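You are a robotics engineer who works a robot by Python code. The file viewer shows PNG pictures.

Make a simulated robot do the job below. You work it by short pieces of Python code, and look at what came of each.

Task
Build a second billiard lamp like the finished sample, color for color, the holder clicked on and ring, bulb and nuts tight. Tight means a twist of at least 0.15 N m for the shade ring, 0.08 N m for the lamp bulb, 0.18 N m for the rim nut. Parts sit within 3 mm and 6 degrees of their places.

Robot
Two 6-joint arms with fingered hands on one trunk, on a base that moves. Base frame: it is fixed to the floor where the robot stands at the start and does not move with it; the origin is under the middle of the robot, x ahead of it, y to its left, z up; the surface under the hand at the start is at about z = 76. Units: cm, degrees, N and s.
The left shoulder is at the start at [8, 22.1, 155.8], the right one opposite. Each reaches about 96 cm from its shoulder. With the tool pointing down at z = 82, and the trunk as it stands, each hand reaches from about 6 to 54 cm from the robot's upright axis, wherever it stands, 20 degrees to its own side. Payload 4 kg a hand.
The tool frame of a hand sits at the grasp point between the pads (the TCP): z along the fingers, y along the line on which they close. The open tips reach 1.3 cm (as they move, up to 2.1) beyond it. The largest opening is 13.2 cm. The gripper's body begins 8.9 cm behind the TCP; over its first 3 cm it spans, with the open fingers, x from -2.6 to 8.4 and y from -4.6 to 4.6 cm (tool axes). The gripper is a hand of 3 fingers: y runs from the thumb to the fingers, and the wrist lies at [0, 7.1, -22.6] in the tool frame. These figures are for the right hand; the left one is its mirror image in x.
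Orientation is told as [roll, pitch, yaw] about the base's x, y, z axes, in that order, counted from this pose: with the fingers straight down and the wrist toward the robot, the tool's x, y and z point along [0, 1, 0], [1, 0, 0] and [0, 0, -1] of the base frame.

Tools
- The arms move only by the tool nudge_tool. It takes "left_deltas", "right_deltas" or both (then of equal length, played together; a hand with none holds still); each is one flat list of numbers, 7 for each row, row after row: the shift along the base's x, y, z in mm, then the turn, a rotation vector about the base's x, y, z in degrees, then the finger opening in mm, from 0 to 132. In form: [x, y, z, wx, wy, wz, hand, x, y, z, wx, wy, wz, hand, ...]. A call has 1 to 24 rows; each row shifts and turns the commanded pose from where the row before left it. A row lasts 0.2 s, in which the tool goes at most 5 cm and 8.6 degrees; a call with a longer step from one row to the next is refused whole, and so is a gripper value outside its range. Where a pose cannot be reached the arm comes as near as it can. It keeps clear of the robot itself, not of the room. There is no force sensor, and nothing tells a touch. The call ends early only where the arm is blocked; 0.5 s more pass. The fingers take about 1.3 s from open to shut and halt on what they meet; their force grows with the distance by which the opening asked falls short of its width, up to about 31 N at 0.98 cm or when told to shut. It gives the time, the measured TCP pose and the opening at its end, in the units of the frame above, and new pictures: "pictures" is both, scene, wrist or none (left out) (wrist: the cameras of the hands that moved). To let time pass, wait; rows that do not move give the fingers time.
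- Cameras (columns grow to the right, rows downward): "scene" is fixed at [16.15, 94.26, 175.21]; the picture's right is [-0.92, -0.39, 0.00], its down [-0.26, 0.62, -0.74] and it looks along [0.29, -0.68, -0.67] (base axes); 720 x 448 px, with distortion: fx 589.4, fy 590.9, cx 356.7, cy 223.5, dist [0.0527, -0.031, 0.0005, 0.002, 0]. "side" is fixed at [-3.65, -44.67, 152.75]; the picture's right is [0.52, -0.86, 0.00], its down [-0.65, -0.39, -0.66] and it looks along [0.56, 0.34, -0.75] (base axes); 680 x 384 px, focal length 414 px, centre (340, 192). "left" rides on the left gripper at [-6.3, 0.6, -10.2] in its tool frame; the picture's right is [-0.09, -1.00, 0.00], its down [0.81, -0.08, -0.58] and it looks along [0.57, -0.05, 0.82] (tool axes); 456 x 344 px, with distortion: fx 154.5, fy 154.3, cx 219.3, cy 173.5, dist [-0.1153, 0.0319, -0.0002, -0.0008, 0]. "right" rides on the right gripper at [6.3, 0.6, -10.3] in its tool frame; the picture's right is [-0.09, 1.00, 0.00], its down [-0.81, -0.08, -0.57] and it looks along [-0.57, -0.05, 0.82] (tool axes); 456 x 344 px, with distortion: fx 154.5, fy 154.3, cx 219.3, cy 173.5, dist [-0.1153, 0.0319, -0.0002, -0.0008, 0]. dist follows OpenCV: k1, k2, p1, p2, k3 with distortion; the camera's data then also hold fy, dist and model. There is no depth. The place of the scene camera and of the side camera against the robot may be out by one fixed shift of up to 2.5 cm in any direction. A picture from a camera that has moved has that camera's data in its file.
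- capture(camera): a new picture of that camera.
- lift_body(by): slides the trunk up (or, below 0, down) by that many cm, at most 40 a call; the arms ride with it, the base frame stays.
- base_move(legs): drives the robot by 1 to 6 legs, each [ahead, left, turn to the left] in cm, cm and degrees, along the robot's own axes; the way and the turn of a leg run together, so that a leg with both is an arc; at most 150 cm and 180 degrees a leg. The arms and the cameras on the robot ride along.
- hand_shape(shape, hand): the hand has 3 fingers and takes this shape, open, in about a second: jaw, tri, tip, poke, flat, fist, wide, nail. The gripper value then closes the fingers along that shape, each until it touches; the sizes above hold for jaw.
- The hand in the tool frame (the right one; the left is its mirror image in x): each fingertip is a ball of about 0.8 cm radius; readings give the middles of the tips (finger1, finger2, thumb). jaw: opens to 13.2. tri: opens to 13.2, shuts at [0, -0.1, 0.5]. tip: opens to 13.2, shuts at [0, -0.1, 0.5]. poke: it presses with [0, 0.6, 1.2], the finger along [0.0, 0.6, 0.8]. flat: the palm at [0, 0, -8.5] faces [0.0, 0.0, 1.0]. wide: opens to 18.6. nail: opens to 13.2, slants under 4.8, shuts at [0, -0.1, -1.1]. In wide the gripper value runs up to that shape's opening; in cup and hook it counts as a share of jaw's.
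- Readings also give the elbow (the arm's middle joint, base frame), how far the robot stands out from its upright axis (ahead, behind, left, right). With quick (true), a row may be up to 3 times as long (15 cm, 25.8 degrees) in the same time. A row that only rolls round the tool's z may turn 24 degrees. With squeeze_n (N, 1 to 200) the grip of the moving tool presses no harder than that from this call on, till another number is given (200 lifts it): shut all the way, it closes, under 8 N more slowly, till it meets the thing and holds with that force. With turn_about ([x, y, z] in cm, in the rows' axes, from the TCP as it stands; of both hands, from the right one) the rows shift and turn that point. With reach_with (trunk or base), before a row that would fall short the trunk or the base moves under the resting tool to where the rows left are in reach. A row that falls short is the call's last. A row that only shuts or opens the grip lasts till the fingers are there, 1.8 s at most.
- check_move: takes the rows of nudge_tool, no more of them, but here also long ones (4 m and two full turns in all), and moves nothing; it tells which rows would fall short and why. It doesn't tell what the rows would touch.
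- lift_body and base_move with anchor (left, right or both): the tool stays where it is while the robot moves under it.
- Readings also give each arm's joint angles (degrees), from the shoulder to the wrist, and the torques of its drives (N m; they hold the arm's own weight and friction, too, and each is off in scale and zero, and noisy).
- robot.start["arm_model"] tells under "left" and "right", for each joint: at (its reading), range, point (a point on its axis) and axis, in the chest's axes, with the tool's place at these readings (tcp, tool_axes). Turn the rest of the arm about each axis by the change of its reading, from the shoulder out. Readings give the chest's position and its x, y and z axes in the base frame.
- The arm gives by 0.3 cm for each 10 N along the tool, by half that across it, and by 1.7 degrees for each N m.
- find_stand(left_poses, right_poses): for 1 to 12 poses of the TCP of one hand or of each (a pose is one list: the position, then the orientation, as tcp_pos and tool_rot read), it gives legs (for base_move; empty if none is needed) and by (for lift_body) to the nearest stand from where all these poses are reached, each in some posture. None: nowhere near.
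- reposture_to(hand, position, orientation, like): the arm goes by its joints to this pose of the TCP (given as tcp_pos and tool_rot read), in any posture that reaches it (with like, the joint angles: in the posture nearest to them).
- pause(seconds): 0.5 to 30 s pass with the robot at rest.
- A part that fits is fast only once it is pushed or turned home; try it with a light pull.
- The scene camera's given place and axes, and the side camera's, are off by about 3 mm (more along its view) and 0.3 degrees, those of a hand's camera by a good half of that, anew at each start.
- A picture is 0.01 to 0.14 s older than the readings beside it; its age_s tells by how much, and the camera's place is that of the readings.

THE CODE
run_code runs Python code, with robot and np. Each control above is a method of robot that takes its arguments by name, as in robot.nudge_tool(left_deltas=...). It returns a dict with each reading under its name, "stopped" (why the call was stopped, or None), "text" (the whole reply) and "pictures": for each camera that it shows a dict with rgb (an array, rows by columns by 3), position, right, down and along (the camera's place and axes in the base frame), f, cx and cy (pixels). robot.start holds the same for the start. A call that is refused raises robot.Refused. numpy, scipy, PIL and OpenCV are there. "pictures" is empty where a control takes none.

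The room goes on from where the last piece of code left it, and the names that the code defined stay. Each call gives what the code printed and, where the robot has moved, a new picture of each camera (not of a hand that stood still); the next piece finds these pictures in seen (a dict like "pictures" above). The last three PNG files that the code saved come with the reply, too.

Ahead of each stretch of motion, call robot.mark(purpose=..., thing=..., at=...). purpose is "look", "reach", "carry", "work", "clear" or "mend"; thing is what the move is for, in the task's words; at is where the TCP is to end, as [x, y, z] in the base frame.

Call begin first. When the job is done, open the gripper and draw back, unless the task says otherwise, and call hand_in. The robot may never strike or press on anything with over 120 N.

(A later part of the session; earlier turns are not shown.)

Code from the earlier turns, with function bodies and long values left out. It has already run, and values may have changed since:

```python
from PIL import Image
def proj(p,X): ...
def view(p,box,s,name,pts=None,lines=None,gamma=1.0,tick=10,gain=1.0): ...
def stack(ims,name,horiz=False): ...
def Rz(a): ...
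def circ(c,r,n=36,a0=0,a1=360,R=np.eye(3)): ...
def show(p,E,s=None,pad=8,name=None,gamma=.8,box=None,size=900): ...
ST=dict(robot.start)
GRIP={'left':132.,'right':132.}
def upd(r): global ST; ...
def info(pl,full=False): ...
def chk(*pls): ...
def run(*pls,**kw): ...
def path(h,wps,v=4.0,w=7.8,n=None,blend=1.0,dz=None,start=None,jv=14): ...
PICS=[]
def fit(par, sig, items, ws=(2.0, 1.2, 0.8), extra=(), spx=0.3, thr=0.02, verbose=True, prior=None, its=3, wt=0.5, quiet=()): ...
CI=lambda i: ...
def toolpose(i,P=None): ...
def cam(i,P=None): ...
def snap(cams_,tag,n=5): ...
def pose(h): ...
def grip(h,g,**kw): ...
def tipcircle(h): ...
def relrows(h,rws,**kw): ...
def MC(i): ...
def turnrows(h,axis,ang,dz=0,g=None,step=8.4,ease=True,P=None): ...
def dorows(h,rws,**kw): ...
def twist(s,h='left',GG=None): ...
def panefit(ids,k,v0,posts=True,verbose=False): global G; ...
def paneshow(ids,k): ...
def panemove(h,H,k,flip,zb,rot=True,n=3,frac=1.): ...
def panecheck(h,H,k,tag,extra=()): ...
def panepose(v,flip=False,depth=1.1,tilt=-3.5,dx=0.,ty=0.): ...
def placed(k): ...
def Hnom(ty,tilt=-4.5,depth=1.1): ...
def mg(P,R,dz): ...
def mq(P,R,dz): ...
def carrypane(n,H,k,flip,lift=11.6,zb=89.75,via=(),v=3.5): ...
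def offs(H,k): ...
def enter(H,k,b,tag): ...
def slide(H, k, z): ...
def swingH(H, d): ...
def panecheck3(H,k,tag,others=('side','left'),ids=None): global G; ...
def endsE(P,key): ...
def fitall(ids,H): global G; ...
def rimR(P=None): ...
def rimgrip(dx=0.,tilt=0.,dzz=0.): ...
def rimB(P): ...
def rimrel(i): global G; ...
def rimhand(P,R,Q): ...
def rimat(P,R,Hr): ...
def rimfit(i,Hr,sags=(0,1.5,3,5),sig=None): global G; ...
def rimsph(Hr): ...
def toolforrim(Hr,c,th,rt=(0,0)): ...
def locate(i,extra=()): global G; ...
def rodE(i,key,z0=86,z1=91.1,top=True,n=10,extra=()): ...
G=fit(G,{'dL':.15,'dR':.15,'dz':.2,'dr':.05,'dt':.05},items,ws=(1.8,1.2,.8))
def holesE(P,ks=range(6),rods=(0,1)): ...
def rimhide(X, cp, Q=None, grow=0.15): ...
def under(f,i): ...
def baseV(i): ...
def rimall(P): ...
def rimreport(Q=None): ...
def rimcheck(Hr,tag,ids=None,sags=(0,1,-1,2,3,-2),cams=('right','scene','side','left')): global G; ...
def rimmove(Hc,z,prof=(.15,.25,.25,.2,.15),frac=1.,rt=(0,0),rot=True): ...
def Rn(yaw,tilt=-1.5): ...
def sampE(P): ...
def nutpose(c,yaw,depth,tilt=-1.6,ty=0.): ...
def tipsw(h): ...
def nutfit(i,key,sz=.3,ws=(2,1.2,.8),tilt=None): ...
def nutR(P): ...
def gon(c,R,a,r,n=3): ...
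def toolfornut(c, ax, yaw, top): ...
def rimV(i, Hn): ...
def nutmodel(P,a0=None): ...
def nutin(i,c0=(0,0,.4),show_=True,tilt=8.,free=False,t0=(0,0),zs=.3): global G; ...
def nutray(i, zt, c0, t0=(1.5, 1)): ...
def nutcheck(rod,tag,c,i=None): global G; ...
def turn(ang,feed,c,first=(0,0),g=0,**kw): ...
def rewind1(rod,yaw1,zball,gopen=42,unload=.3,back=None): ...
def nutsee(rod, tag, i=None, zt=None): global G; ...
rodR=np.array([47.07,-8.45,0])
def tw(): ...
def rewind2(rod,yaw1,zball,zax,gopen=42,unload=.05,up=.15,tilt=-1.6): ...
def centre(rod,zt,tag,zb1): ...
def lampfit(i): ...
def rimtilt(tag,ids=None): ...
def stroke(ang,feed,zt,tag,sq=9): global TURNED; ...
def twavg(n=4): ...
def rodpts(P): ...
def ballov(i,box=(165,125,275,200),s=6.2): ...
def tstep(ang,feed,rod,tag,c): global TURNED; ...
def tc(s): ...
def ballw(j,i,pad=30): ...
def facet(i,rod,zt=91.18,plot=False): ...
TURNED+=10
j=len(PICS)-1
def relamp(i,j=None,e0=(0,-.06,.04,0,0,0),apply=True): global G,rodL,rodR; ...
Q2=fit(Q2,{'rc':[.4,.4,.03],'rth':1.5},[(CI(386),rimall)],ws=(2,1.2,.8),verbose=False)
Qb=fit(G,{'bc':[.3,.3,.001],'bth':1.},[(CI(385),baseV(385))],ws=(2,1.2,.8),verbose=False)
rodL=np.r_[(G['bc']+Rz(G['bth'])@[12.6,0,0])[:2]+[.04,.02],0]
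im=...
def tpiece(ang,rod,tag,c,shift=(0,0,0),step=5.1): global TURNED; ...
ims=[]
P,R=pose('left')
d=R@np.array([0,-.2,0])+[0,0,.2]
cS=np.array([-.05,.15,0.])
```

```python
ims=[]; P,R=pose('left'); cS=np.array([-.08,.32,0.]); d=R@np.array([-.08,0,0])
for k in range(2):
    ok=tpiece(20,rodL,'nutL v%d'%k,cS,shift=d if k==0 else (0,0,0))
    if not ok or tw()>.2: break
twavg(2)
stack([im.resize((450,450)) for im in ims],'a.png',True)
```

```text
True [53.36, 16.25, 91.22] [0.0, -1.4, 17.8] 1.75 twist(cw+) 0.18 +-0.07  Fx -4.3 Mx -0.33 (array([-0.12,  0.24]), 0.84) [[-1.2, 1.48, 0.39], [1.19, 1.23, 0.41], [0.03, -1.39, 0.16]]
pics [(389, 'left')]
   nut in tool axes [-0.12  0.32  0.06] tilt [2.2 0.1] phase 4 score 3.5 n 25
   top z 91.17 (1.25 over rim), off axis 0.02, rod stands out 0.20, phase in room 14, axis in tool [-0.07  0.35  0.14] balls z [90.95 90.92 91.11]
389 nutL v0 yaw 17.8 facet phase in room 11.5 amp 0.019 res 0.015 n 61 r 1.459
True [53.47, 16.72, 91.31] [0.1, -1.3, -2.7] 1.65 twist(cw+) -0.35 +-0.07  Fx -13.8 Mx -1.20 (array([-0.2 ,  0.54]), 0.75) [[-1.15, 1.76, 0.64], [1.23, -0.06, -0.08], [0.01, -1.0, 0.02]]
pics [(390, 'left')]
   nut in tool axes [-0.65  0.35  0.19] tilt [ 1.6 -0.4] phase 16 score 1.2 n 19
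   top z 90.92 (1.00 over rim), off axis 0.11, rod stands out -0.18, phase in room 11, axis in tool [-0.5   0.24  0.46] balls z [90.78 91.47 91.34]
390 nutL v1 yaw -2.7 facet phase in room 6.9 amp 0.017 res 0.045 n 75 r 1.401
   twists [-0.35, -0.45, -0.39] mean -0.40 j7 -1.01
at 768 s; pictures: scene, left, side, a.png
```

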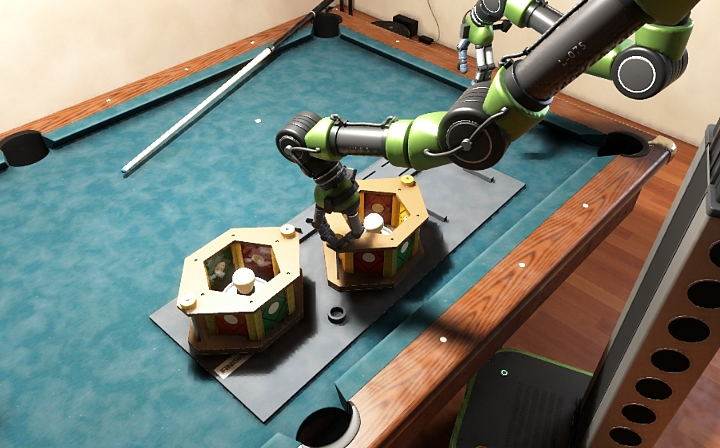

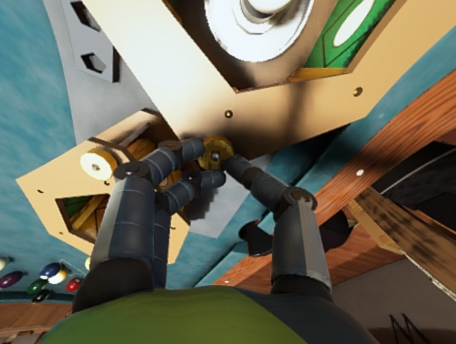

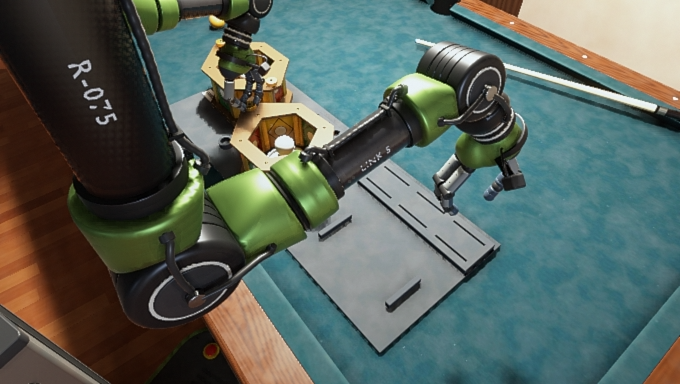

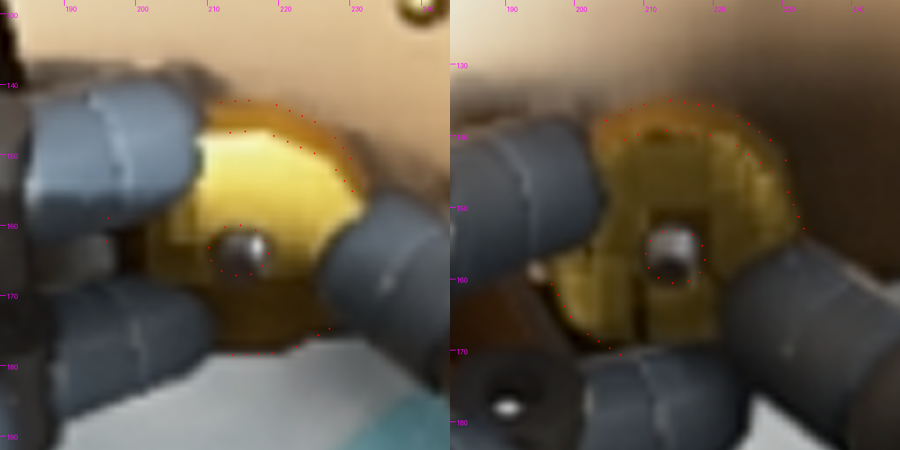

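```python
robot.mark(purpose='mend',thing='rim nut',at=[53.6,16.2,91.6])
relrows('left',[[0,0,0,0,0,0,42],[0,0,3,0,0,0,42]]); print(ST['left_tcp_pos'],ST['left_tool_rot'],ST['left_width'],twist(ST),ST['left_fingertips'],ST['left_joint torques'])
i,j=snap(['left','scene'],'L open after slip')
Q=relamp(i,apply=False)
Q2=dict(G); Q2['rc']=np.r_[G['rc'][:2],89.77]; Q2=fit(Q2,{'rc':[.4,.4,.03],'rth':1.5},[(CI(j),rimall)],ws=(3,2,1.2,.8),verbose=False); print('rim from scene',Q2['rc'].round(2),'%.2f'%Q2['rth'])
Qb=fit(G,{'bc':[.3,.3,.001],'bth':1.},[(CI(j),baseV(j))],ws=(3,2,1.2,.8),verbose=False); print('base',Qb['bc'].round(2),Qb['bth'])
show(cam(i),rimall(Q)[:,:3],box=(100,0,456,260),size=1100,gamma=.8,name='a.png')
```

```text
[53.49, 16.08, 91.53] [-0.3, -1.5, -3.0] 4.26 twist(cw+) 0.00 +-0.07  Fx -0.1 Mx -0.06 [[-1.21, 2.89, 0.58], [1.23, 2.85, 0.44], [-0.07, -2.95, 0.45]] [0.21, 16.28, 1.99, 7.18, 0.01, -0.28, 0.02]
pics [(391, 'left'), (392, 'scene')]
   rim from hand [50.37  3.7  89.9 ] 74.13 [-0.14  0.04]
rim from scene [50.4   3.82 89.77] 74.13
base [50.39  3.95 78.99] 74.66604984915723
at 770 s; pictures: scene, left, side, a.png
```

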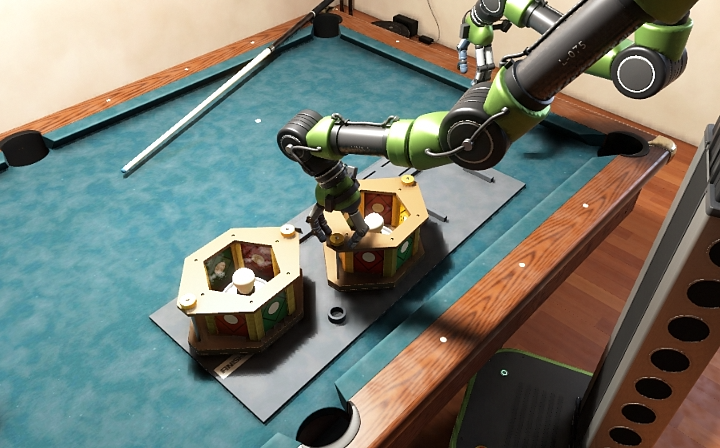

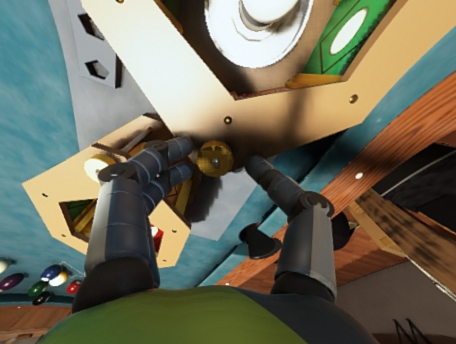

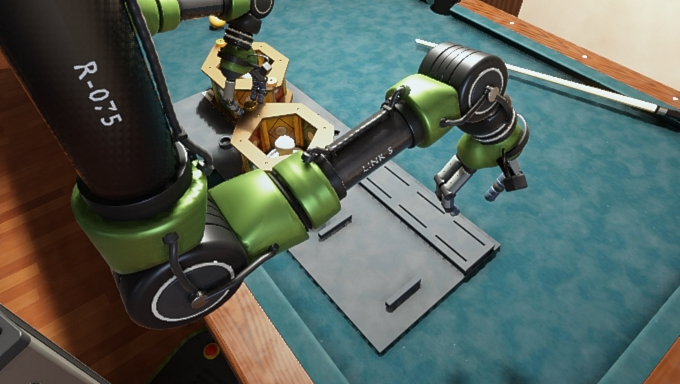

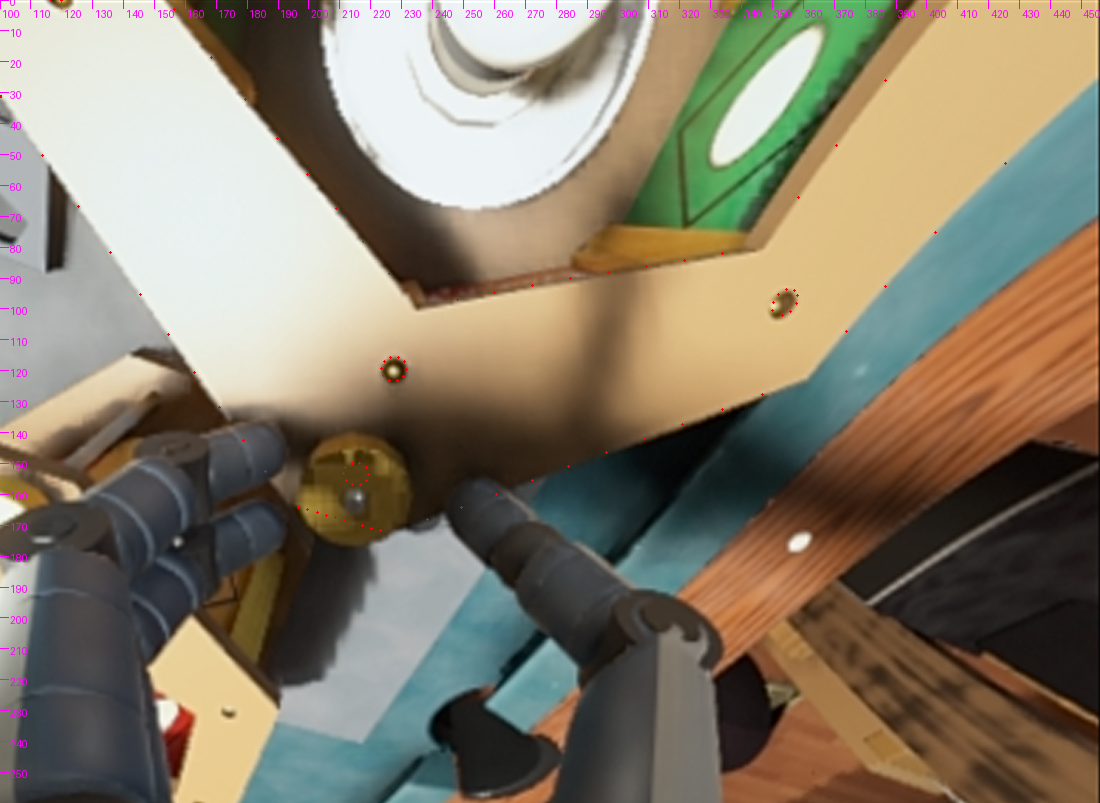

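```python
seen_=set()
for i,p in enumerate(PICS):
    s=p.get('st',{})
    for h in ('left','right'):
        sh=s.get(h+'_shape')
        if sh and sh!='jaw' and (h,sh,round(s[h+'_width'],0)) not in seen_:
            seen_.add((h,sh,round(s[h+'_width'],0))); print(i,p.get('tag'),h,sh,s[h+'_width'],s[h+'_fingertips'])
print('--- jaw grips')
seen_=set()
for i,p in enumerate(PICS[:297]):
    s=p.get('st',{})
    h=p['cam']
    if h in('left','right') and s.get(h+'_shape')=='jaw' and s[h+'_width']<6.5 and i<118:
        t=np.array(s[h+'_fingertips']); print(i,p.get('tag'),h,s[h+'_width'],'gap %.2f'%(t[:2,1].mean()-t[2,1]-1.6),t[:,2],twist(s)[10:16] if h=='left' else '')
o=facet(391,np.array([53.8,15.9]))
```

```text
--- jaw grips
4 high left 6.42 gap 6.55 [0.59 0.58 0.36]  -0.01
6 pre holder left 6.42 gap 6.55 [0.59 0.58 0.36]  -0.02
10 at holder left 5.27 gap 5.27 [0.52 0.5  0.33]  -0.09
11 holder gripped left 3.05 gap 2.87 [0.52 0.48 0.25]  -0.01
12 holder over stud left 3.05 gap 2.87 [0.52 0.48 0.25]  0.10 
15 holder aligned left 3.12 gap 2.87 [0.52 0.48 0.25]  -0.02
16 holder pressed 1 left 3.19 gap 2.76 [0.45 0.37 0.25]  -0.05
17 holder pressed 2 left 3.2 gap 2.76 [0.45 0.37 0.25]  -0.06
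18 holder pressed 3 left 3.27 gap 2.86 [0.42 0.43 0.25]  -0.02
19 holder pulled left 3.25 gap 2.83 [0.5  0.48 0.25]  -0.02
20 holder released left 4.98 gap 5.01 [0.51 0.45 0.26]  0.06 
21 over ring and dish left 5.89 gap 5.89 [0.53 0.53 0.36]  -0.10
25 down at ring and dish left 5.8 gap 5.89 [0.53 0.53 0.36]  0.03 
29 ring and dish gripped left 4.75 gap 4.81 [0.46 0.54 0.43]  -0.01
31 ring and dish lifted left 4.73 gap 4.81 [0.46 0.54 0.43]  -0.05
40 trunk up left 4.64 gap 4.77 [0.53 0.54 0.43]  0.02 
41 ring over holder left 4.69 gap 4.77 [0.53 0.54 0.43]  0.09 
42 ring over holder right 2.42 gap 2.53 [0.55 0.48 0.41] 
45 ring started left 4.7 gap 4.68 [0.45 0.54 0.32]  0.08 
46 ring started 2 left 4.72 gap 4.57 [0.37 0.58 0.33]  -0.03
47 ring at thread left 4.77 gap 4.57 [0.37 0.58 0.33]  0.03 
48 ring turn 1 left 4.77 gap 4.60 [0.45 0.49 0.34]  0.02 
49 ring turn 2 left 4.7 gap 4.64 [0.41 0.59 0.39]  0.18 
50 ring regrip open left 5.91 gap 6.14 [0.51 0.48 0.41]  0.06 
51 ring regripped left 4.61 gap 4.62 [0.5  0.49 0.43]  -0.11
52 ring turn 3 left 4.58 gap 4.62 [0.5  0.49 0.43]  0.02 
53 ring turn 4 left 4.56 gap 4.48 [0.51 0.54 0.43]  0.09 
54 ring regripped 2 left 4.57 gap 4.63 [0.51 0.48 0.42]  -0.04
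55 ring turn 5 left 4.47 gap 4.65 [0.51 0.55 0.41]  -0.02
56 ring turn 6 left 4.44 gap 4.65 [0.51 0.55 0.41]  0.15 
57 ring regripped 3 left 4.7 gap 4.75 [0.42 0.53 0.37]  -0.03
58 ring turn 7 left 4.66 gap 4.63 [0.51 0.46 0.37]  0.01 
59 ring turn 8 left 4.65 gap 4.63 [0.51 0.46 0.37]  0.20 
60 ring turn 9 left 4.62 gap 4.63 [0.51 0.46 0.37]  0.25 
61 ring open left 6.01 gap 6.12 [0.48 0.51 0.4 ]  -0.08
62 ring open 2 left 5.89 gap 5.93 [0.48 0.51 0.41]  -0.05
63 ring regripped 4 left 4.68 gap 4.67 [0.47 0.5  0.46]  -0.02
64 ring turn 10 left 4.63 gap 4.67 [0.47 0.5  0.46]  0.04 
65 ring turn 3N left 4.69 gap 4.81 [0.53 0.42 0.35]  0.06 
66 ring pulled left 4.54 gap 4.67 [0.53 0.42 0.38]  -0.06
67 stack pressed left 4.88 gap 4.74 [0.44 0.46 0.33]  0.25 
68 holder neck gripped left 3.02 gap 3.12 [0.51 0.46 0.42]  -0.07
69 holder neck turned left 3.02 gap 3.08 [0.51 0.57 0.42]  0.04 
70 thumb over holder left 5.97 gap 6.04 [0.51 0.55 0.35]  0.01 
73 ring held left 4.72 gap 4.79 [0.45 0.41 0.42]  -0.10
74 ring tighten left 4.71 gap 4.79 [0.45 0.41 0.42]  0.16 
75 ring tighten left 4.66 gap 4.79 [0.45 0.41 0.42]  0.33 
76 ring tighten 3 left 4.71 gap 4.70 [0.47 0.41 0.42]  0.22 
77 ring tighten 4 left 4.75 gap 4.70 [0.47 0.4  0.36]  0.17 
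78 ring tighten 5 left 4.69 gap 4.64 [0.43 0.39 0.35]  0.32 
79 ring done left 5.76 gap 5.83 [0.53 0.47 0.42]  -0.10
81 at bulb left 5.82 gap 5.88 [0.48 0.47 0.42]  0.01 
82 bulb gripped left 3.75 gap 3.77 [0.5  0.5  0.38]  0.05 
83 bulb over holder left 3.7 gap 3.77 [0.5  0.5  0.38]  0.02 
87 bulb at bore left 3.7 gap 3.77 [0.5  0.5  0.38]  -0.04
90 bulb in bore left 3.7 gap 3.77 [0.5  0.5  0.38]  -0.06
93 bulb in bore again left 3.7 gap 3.77 [0.5  0.5  0.38]  -0.06
96 bulb lower left 3.74 gap 3.77 [0.5  0.5  0.38]  0.14 
99 bulb stroke 1 left 3.75 gap 3.77 [0.5  0.5  0.38]  0.07 
102 bulb stroke 2 left 3.82 gap 3.76 [0.41 0.47 0.38]  -0.08
105 bulb stroke 3 left 3.72 gap 3.82 [0.53 0.45 0.5 ]  -0.10
108 thumb over ring left 3.91 gap 3.91 [0.48 0.51 0.42]  -0.01
111 before bulb tighten left 3.9 gap 3.91 [0.48 0.51 0.42]  0.14 
113 bulb tighten 1 left 3.87 gap 3.98 [0.43 0.52 0.42]  0.06 
115 bulb tighten 2 left 3.67 gap 3.82 [0.58 0.5  0.42]  0.05 
117 bulb tighten 3 left 3.71 gap 3.77 [0.54 0.5  0.42]  0.19 
391 L open after slip yaw -3.0 facet phase in room 5.6 amp 0.022 res 0.042 n 166 r 1.455
at 770 s; pictures: none, as the robot has not moved
```

```python
Q=relamp(391); Qb=fit(G,{'bc':[.3,.3,.001],'bth':1.},[(CI(392),baseV(392))],ws=(3,2,1.2,.8),verbose=False)
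P_,R_=toolpose(391); Hn=nutin(391,np.array([-.2,.3,.45]),t0=(1.6,0),tilt=1.,zs=.02); G['e391']=np.array([0,-.06,.04,0,0,0]); P_,R_=toolpose(391); print('nut',(P_+R_@Hn[0]).round(2),'rim hole',(G['rc']+Rz(G['rth'])@[12.6,0,0]).round(2))
rodL=np.r_[(P_+R_@Hn[0])[:2],0]
P,R=pose('left'); Rt=Rn(105,-1.6); Pt=np.r_[rodL[:2],93.2]-Rt@[0,.05,.45]
pl=path('left',[(P+[0,0,.8],R,42,'c',1.),(Pt,Rt,42,'c',1.,)]); info(pl); chk(pl)
```

```text
rim from hand [50.37  3.7  89.9 ] 74.13 [-0.14  0.04]
   nut in tool axes [-0.07  0.32  0.44] tilt [ 2.2 -0.2] phase 23 score 3.0 n 41
nut [53.82 15.91 91.09] rim hole [53.82 15.82 89.93]
left 17 rows; max step 4.1 mm 7.6 deg min margin -1 max dq 7 end q [  0.  10.   0.  77.  38. -78. 100.] max tilt 2
every row is in reach
left fingertips at the last pose, as now bent (base frame): [[54.2, 19.2, 93.1], [51.9, 18.5, 93.2], [54.6, 13.2, 93.1]]
at 770 s; pictures: scene, side, a.png
```

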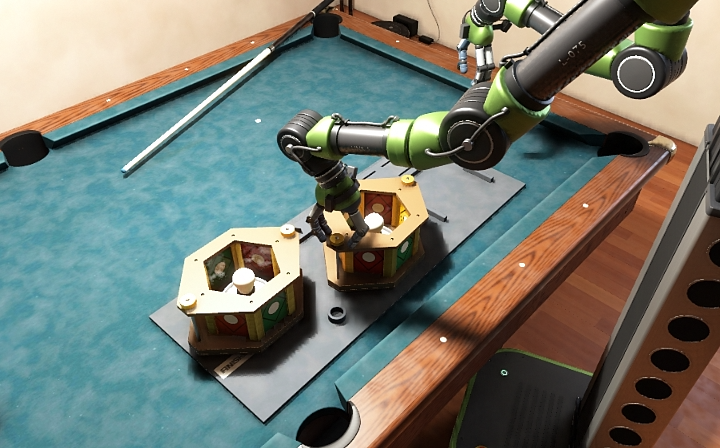

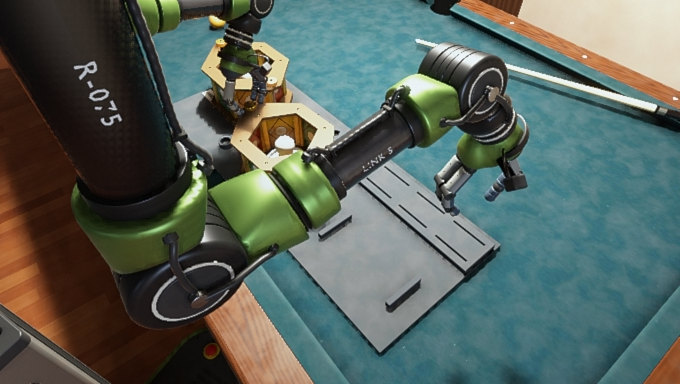

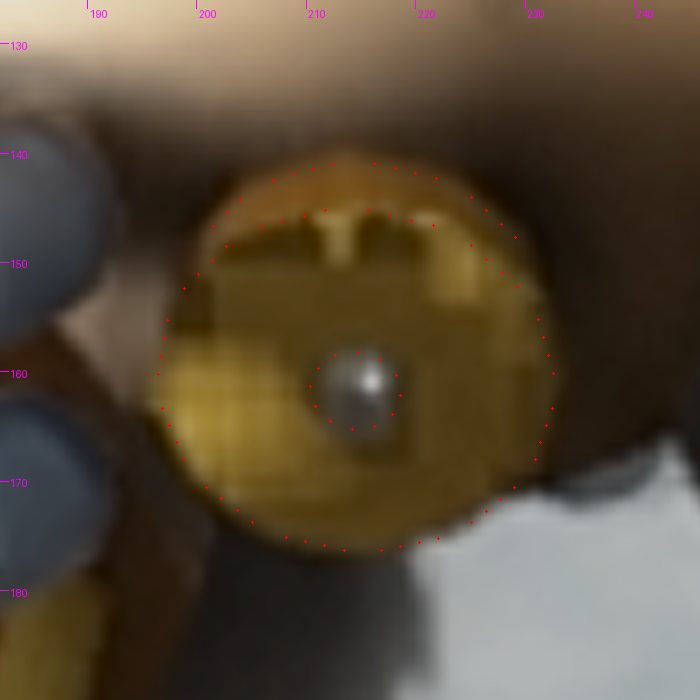

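```python
R1=Rn(22,-1.8); P1=np.r_[rodL[:2],91.4]-R1@[0,.05,.45]
pl=path('left',[(P1,R1,42,'c',1.),(Pt,Rt,42,'c',1.,)]); info(pl)
robot.mark(purpose='mend',thing='rim nut',at=[float(x) for x in Pt.round(1)])
if run(pl):
    upd(robot.hand_shape(shape='tri',hand='left')); GRIP['left']=132.; print(ST['left_shape'],ST['left_width'],ST['left_fingertips'],ST['left_tcp_pos'])
    grip('left',44)
    i,=snap(['left'],'tri open'); ballov(i,box=(150,110,290,210)).save('a.png')
```

```text
left 16 rows; max step 1.7 mm 7.7 deg min margin 1 max dq 7 end q [  0.  10.   0.  77.  38. -78. 100.] max tilt 2
  left at [53.84 16.12 93.73] [0.2, -1.6, 104.9] err [0.   0.27 0.08] [-0.1  0.2 -0.1] w 4.22
tri 13.17 [[-1.2, 7.31, 0.51], [1.19, 7.29, 0.53], [-0.02, -7.42, 0.58]] [53.83, 16.12, 93.72]
  left width 4.52 tips [[-1.25, 3.01, 0.53], [1.27, 3.0, 0.44], [-0.01, -3.09, 0.36]] tcp [53.84, 16.12, 93.72] [0.2, -1.6, 104.9]
pics [(393, 'left')]
at 776 s; pictures: scene, left, side, a.png
```

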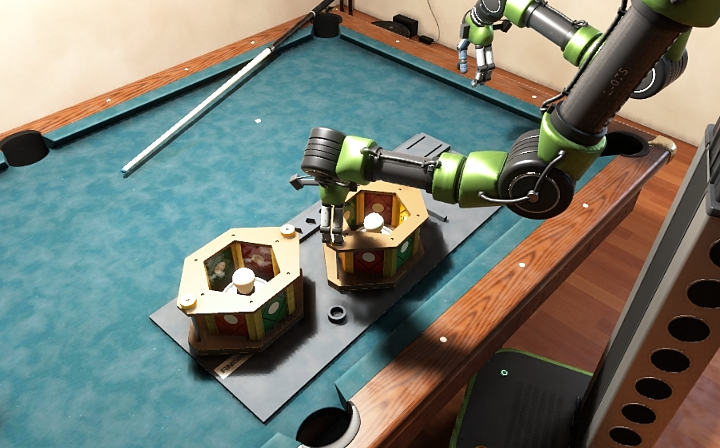

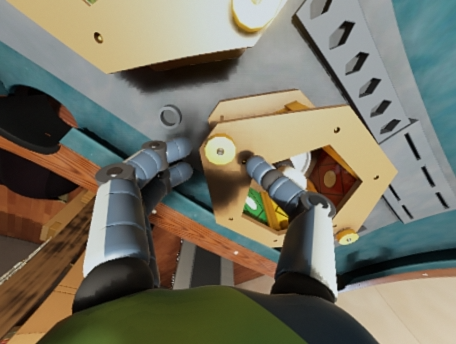

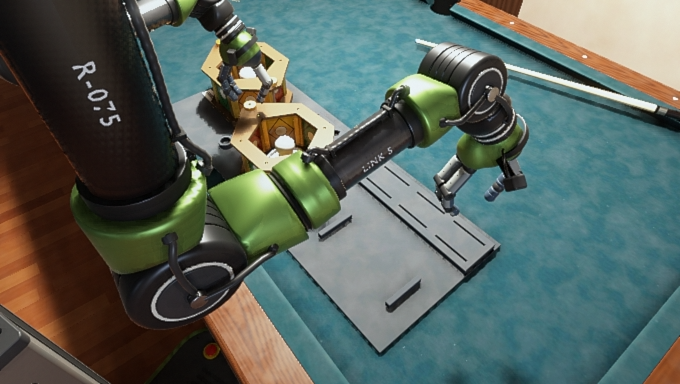

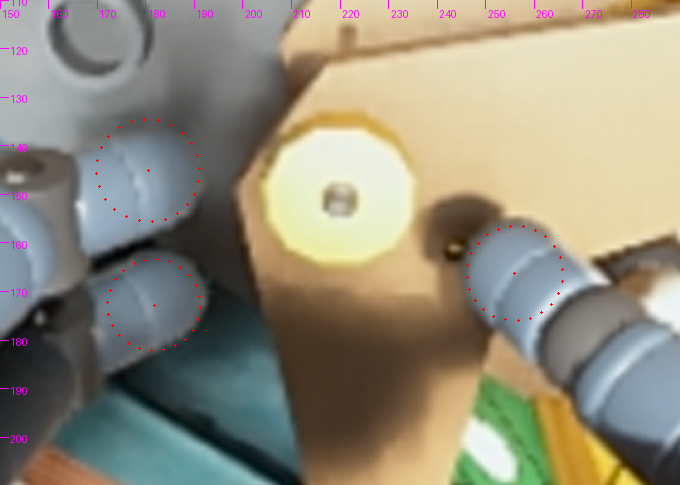

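```python
Q=relamp(393)
rodL=np.r_[(G['rc']+Rz(G['rth'])@[12.6,0,0])[:2],0]; print(rodL)
c,z=nutsee(rodL,'x',i=393,zt=91.17); o=facet(393,rodL)
Qb=fit(G,{'bc':[.3,.3,.001],'bth':1.},[(CI(393),baseV(393))],ws=(3,2,1.2,.8),verbose=False); print('base',Qb['bc'].round(2),Qb['bth'],Qb['bc']+Rz(Qb['bth'])@[12.6,0,0]); G['bc']=Qb['bc']; G['bth']=Qb['bth']
im=Image.open('a.png').copy()
# side views of the nuts from hand pictures: own right nut, the sample's nut
def crop(i,c,pad=26,size=450):
    uv=proj(cam(i),np.array([c]))[0]; return view(cam(i),(uv[0]-pad,uv[1]-pad,uv[0]+pad,uv[1]+pad),size/(2*pad),None,gamma=1.1)
print(G['sn'],G['snr'],G['Sc'],G['Sth'])
sA=G['Sc']+Rz(G['Sth'])@[-12.6,0,.8]; rR=G['rc']+Rz(G['rth'])@[-12.6,0,.8]
stack([stack([crop(393,rR),crop(379,rR),crop(350,np.r_[53.5,15.95,90.7])],None,True),stack([crop(389,sA),crop(388,sA),crop(368,sA)],None,True)],'b.png')
```

```text
rim from hand [50.4   3.87 89.92] 74.19 [-0.08 -0.08]
[53.83163553 15.9887376   0.        ]
   nut in tool axes [-0.02 -0.13  2.52] tilt [ 1.3 -1.2] phase 9 score 10.6 n 62
   top z 91.10 (1.17 over rim), off axis 0.04, rod stands out 0.44, phase in room 6, axis in tool [ 0.03 -0.17  2.62] balls z [93.28 93.38 93.28]
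393 tri open yaw 104.9 facet phase in room 6.5 amp 0.021 res 0.019 n 180 r 1.436
base [50.42  3.9  78.99] 74.62635120906917 [53.76234062 16.04768147 78.98996795]
[64.3118286  17.48002707 91.11784118] 1.46 [68.2657317  29.44358215 89.86784118] 71.71150327719953
at 776 s; pictures: a.png, b.png
```

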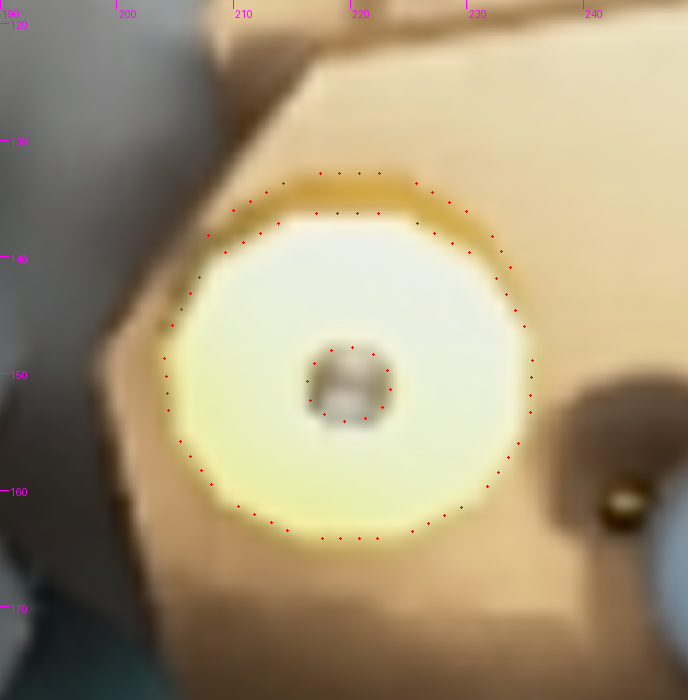

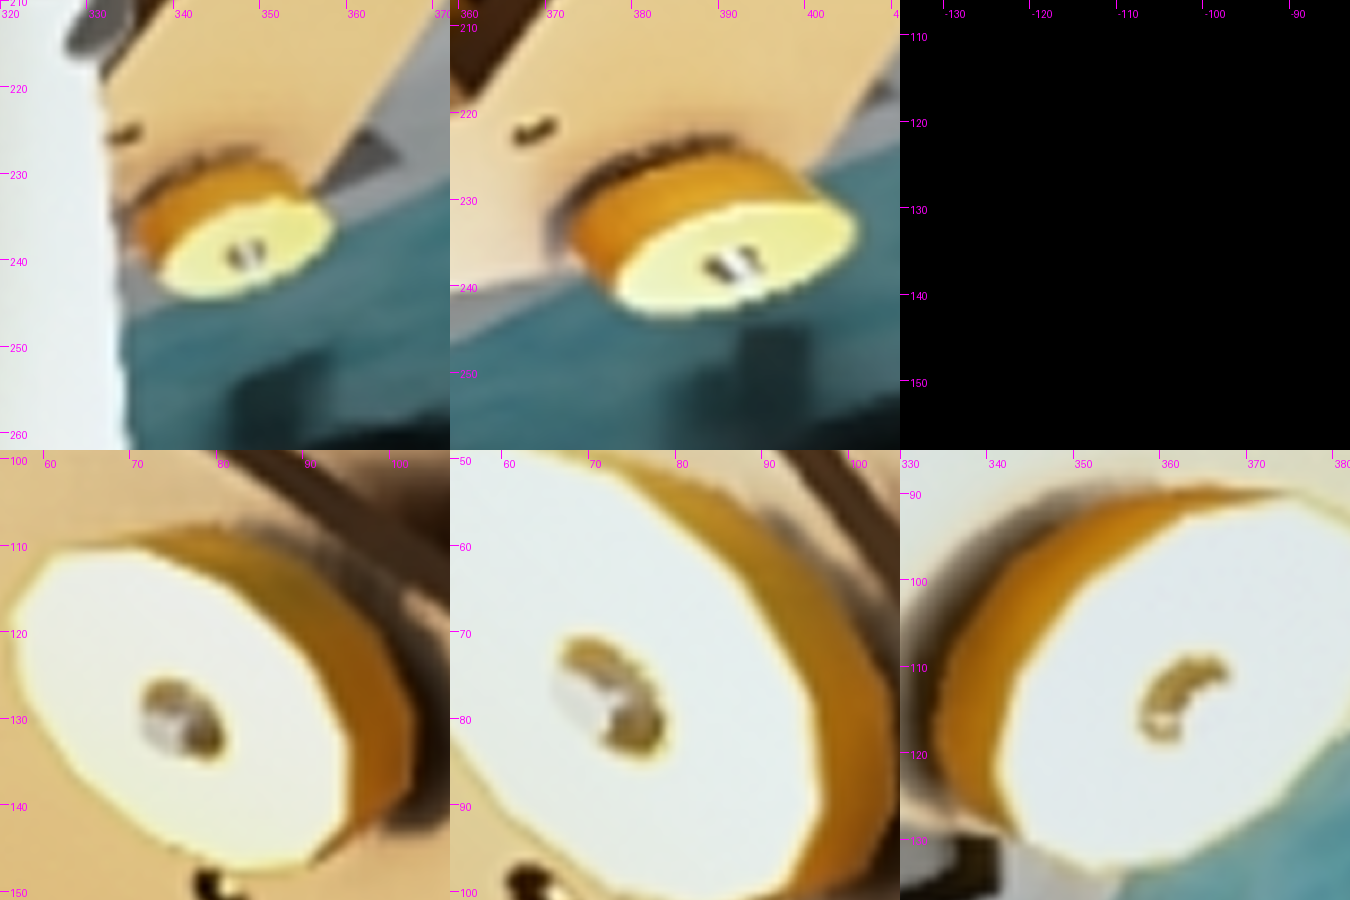

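```python
P_,R_=toolpose(393); Hn=nutin(393,R_.T@(np.r_[rodL[:2],91.14]-P_),t0=(1.6,0),tilt=1.,zs=.01,show_=False); nutc=P_+R_@Hn[0]; print(nutc.round(2)); rodL=np.r_[nutc[:2],0]
Rt=Rn(105,-1.6); Pt=np.r_[rodL[:2],91.0]-Rt@[-.03,.0,.45]
pl=path('left',[(Pt+[0,0,.5],Rt,34,'c',.9),(Pt,Rt,31,'c',.3)]); info(pl)
robot.mark(purpose='work',thing='rim nut',at=[float(x) for x in Pt.round(1)])
if run(pl):
    REFL=dict(ST); print(twist(ST))
    c,z=nutsee(rodL,'L before grip',zt=91.14); print(tipcircle('left'))
```

```text
nut in tool axes [ 0.01 -0.13  2.59] tilt [ 1.4 -1. ] phase 9 score 10.9 n 63
[53.84 16.03 91.14]
left 6 rows; max step 7.2 mm 0.1 deg min margin 36 max dq 1 end q [  0.  11.   0.  72.  38. -75.  97.] max tilt 2
  left at [53.9  15.98 91.39] [-0.3, -1.7, 104.8] err [ 0.08 -0.03 -0.06] [ 0.2 -0.3 -0.2] w 3.21
twist(cw+) 0.07 +-0.06  Fx -0.0 Mx 0.19
pics [(394, 'left')]
   nut in tool axes [ 0.02 -0.05  0.28] tilt [ 1.4 -0.1] phase 6 score 11.3 n 65
   top z 91.16 (1.23 over rim), off axis 0.03, rod stands out 0.39, phase in room 9, axis in tool [ 0.07 -0.03  0.37] balls z [91.14 91.08 91.05]
(array([0.01, 0.11]), 1.8)
at 778 s; pictures: scene, left, side, a.png
```

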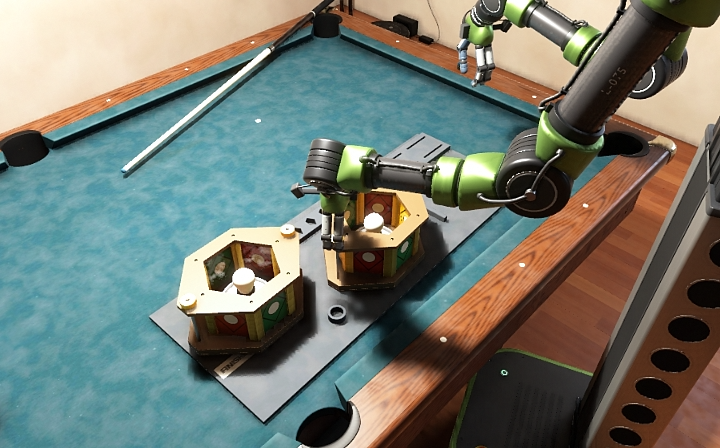

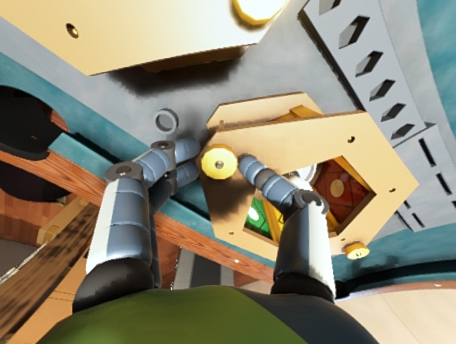

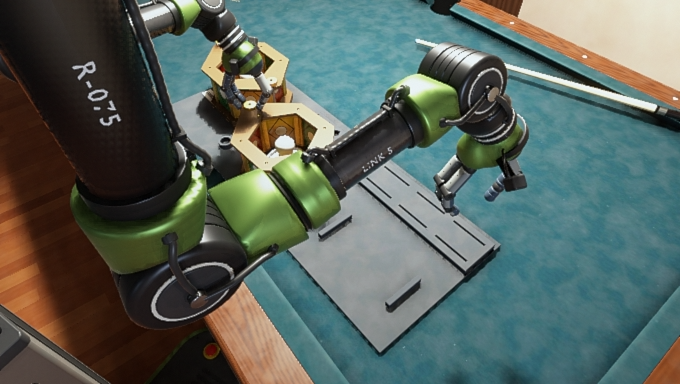

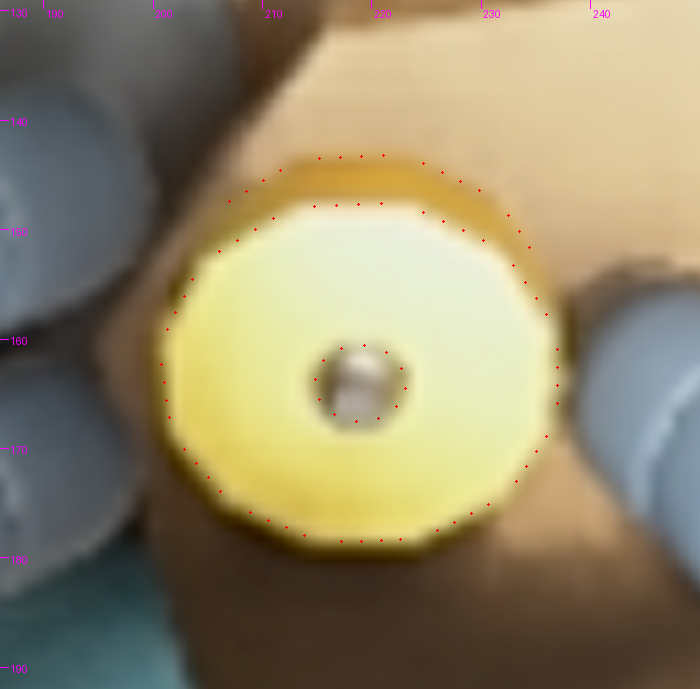

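```python
relrows('left',[[0,0,-1.0,0,0,0,31],[0,0,0,0,0,0,0]],squeeze_n=13); print(ST['left_tcp_pos'],ST['left_width'],ST['left_fingertips'],twist(ST),tipcircle('left'))
c,z=nutsee(rodL,'L grip 13',zt=91.15); o=facet(len(PICS)-1,rodL); ims=[Image.open('a.png').copy()]
cS=np.array([c[0]*.5,c[1],0.])
for k in range(3):
    ok=tpiece(6,rodL,'nutL w%d'%k,cS,step=3.1)
    if not ok or tw()>.3 or tipcircle('left')[1]<1.1: break
stack([im.resize((340,340)) for im in ims],'a.png',True)
```

```text
[54.03, 15.98, 91.45] 1.55 [[-1.2, 1.14, 0.49], [1.21, 1.51, 0.55], [-0.04, -1.66, 0.37]] twist(cw+) -0.10 +-0.06  Fx 2.8 Mx -0.12 (array([0.2 , 0.08]), 0.95)
pics [(395, 'left')]
   nut in tool axes [0.18 0.02 0.25] tilt [ 1.7 -0.6] phase 10 score 5.2 n 32
   top z 91.17 (1.24 over rim), off axis 0.02, rod stands out 0.39, phase in room 5, axis in tool [0.21 0.04 0.29] balls z [91.01 90.95 91.04]
395 L grip 13 yaw 104.8 facet phase in room 3.7 amp 0.021 res 0.011 n 68 r 1.446
True [54.08, 15.88, 91.27] [-0.5, -1.7, 99.2] 1.3 twist(cw+) -0.10 +-0.06  Fx 4.9 Mx -0.37 (array([0.44, 0.15]), 0.88) [[-1.2, 0.52, 0.28], [1.15, 1.67, 0.62], [0.02, -1.47, 0.31]]
pics [(396, 'left')]
   nut in tool axes [0.33 0.23 0.15] tilt [ 1.5 -0.2] phase 4 score 3.4 n 20
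   top z 91.36 (1.44 over rim), off axis 0.06, rod stands out 0.38, phase in room 5, axis in tool [0.27 0.17 0.06] balls z [91.16 90.83 91.07]
396 nutL w0 yaw 99.2 facet phase in room 4.3 amp 0.024 res 0.012 n 55 r 1.481
at 780 s; pictures: scene, left, side, a.png
```

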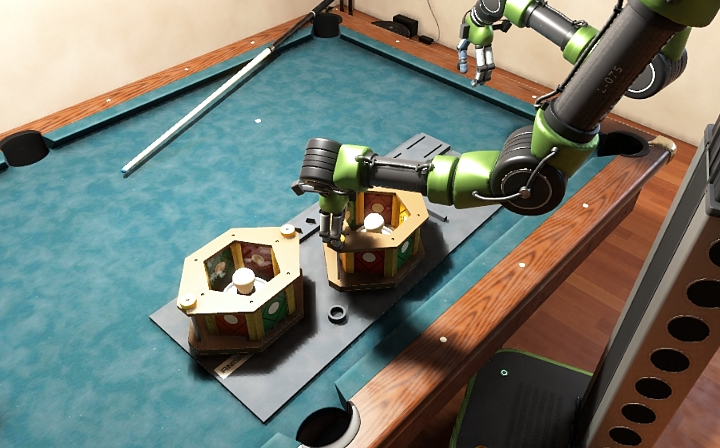

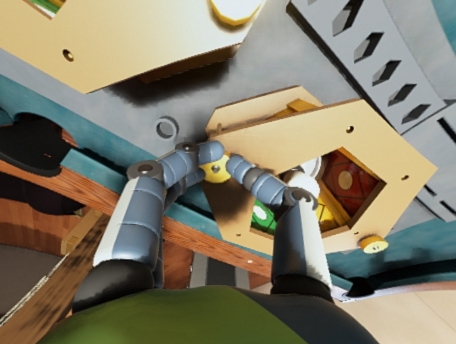

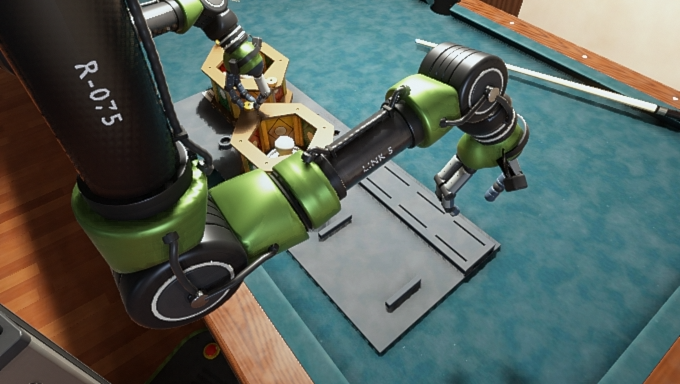

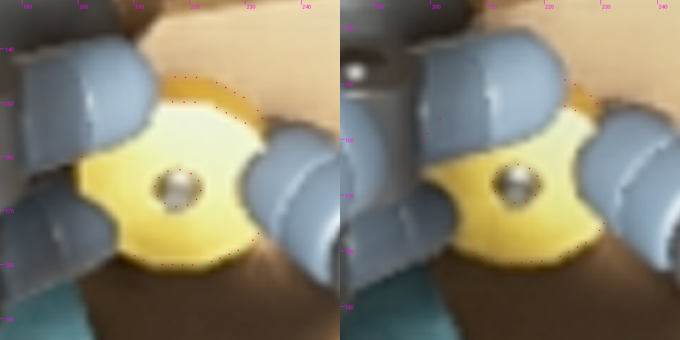

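```python
robot.mark(purpose='mend',thing='rim nut',at=[53.8,16.0,91.4])
grip('left',32); print(twist(ST))
c,z=nutsee(rodL,'L open',zt=91.15); o=facet(len(PICS)-1,rodL); im0=Image.open('a.png').copy(); print(tipcircle('left'))
```

```text
left width 3.31 tips [[-1.26, 2.6, 0.55], [1.15, 2.47, 0.5], [0.01, -2.55, 0.38]] tcp [53.59, 16.0, 91.45] [-0.3, -1.7, 99.0]
twist(cw+) -0.04 +-0.06  Fx -0.9 Mx -0.39
pics [(397, 'left')]
   nut in tool axes [0.08 0.14 0.27] tilt [ 1.4 -0.3] phase 3 score 10.3 n 60
   top z 91.48 (1.56 over rim), off axis 0.08, rod stands out 0.35, phase in room 6, axis in tool [-0.1   0.08 -0.02] balls z [90.99 91.02 91.02]
397 L open yaw 99.0 facet phase in room 6.3 amp 0.020 res 0.013 n 172 r 1.453
(array([-0.18,  0.13]), 1.89)
at 782 s; pictures: scene, left, side, a.png
```

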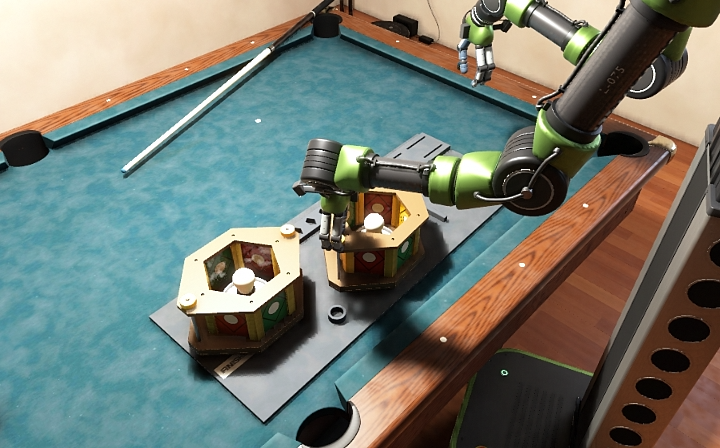

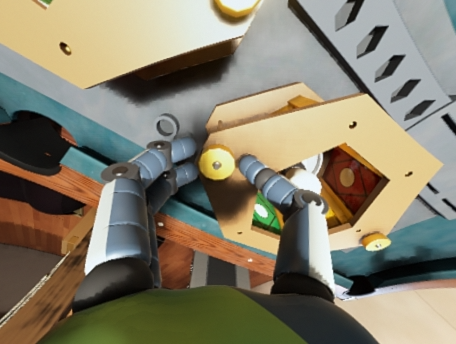

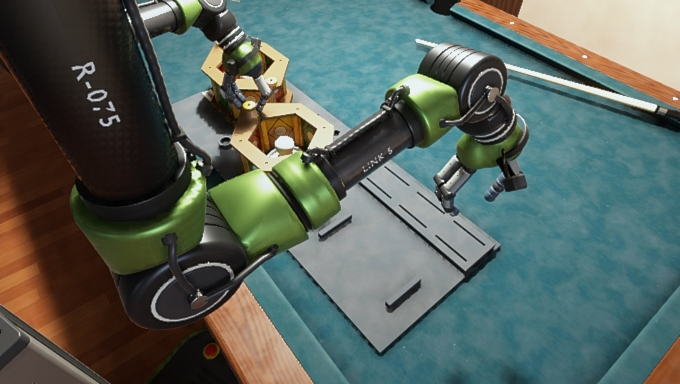

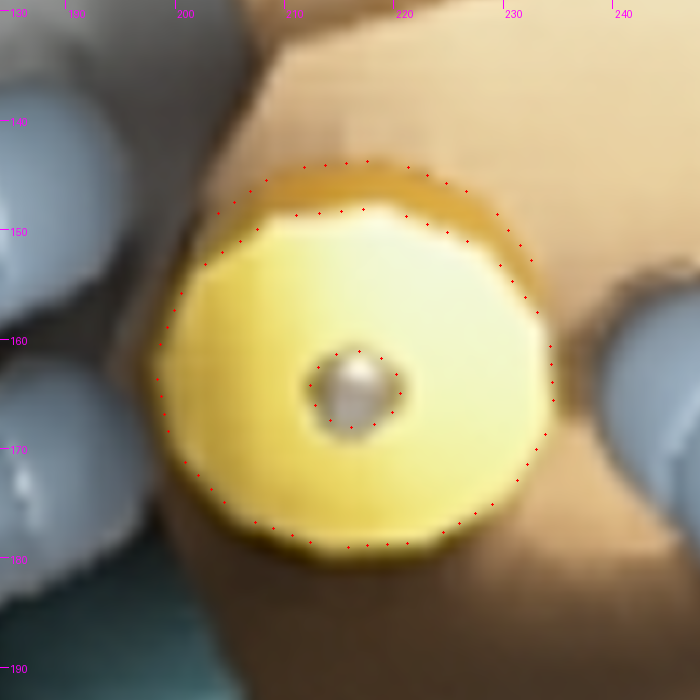

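```python
Q=relamp(397); rodL=np.r_[(G['rc']+Rz(G['rth'])@[12.6,0,0])[:2],0]
c,z=nutsee(rodL,'x',i=397,zt=91.15); P_,R_=toolpose(397); Hn=nutin(397,R_.T@(np.r_[rodL[:2],91.15]-P_),t0=(1.6,0),tilt=1.,zs=.01,show_=False); nutc=P_+R_@Hn[0]; print(nutc.round(2),rodL); rodL=np.r_[nutc[:2],0]
d=R_@np.array([Hn[0][0]+.03,Hn[0][1]-.03,0]); print(d.round(2))
relrows('left',[[d[0]*10,d[1]*10,1.3,0,0,0,32]])
grip('left',0,squeeze_n=7); print(twist(ST),tipcircle('left'))
c,z=nutsee(rodL,'L grip 7',zt=91.15); o=facet(len(PICS)-1,rodL)
```

```text
rim from hand [50.21  3.89 89.88] 74.95 [ 0.03 -0.05]
   nut in tool axes [0.11 0.14 0.32] tilt [ 1.5 -0.1] phase 4 score 10.4 n 59
   top z 91.12 (1.19 over rim), off axis 0.03, rod stands out 0.37, phase in room 6, axis in tool [0.14 0.11 0.37] balls z [91.01 91.05 91.04]
   nut in tool axes [0.12 0.14 0.34] tilt [1.5 0.2] phase 4 score 10.7 n 62
[53.5  16.09 91.15] [53.48545128 16.05566832  0.        ]
[-0.17  0.08  0.  ]
  left width 1.8 tips [[-1.18, 1.28, 0.55], [1.25, 1.52, 0.51], [0.06, -1.97, 0.37]] tcp [53.66, 16.23, 91.4] [-0.4, -1.7, 99.0]
twist(cw+) -0.04 +-0.06  Fx 0.5 Mx 0.12 (array([ 0.18, -0.06]), 1.11)
pics [(398, 'left')]
   nut in tool axes [ 0.04 -0.01  0.22] tilt [ 2.  -0.3] phase 2 score 5.9 n 36
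   top z 91.12 (1.19 over rim), off axis 0.02, rod stands out 0.40, phase in room 7, axis in tool [ 0.1  -0.03  0.33] balls z [90.95 90.98 91.02]
398 L grip 7 yaw 99.0 facet phase in room 6.7 amp 0.023 res 0.011 n 79 r 1.448
at 784 s; pictures: scene, left, side, a.png
```

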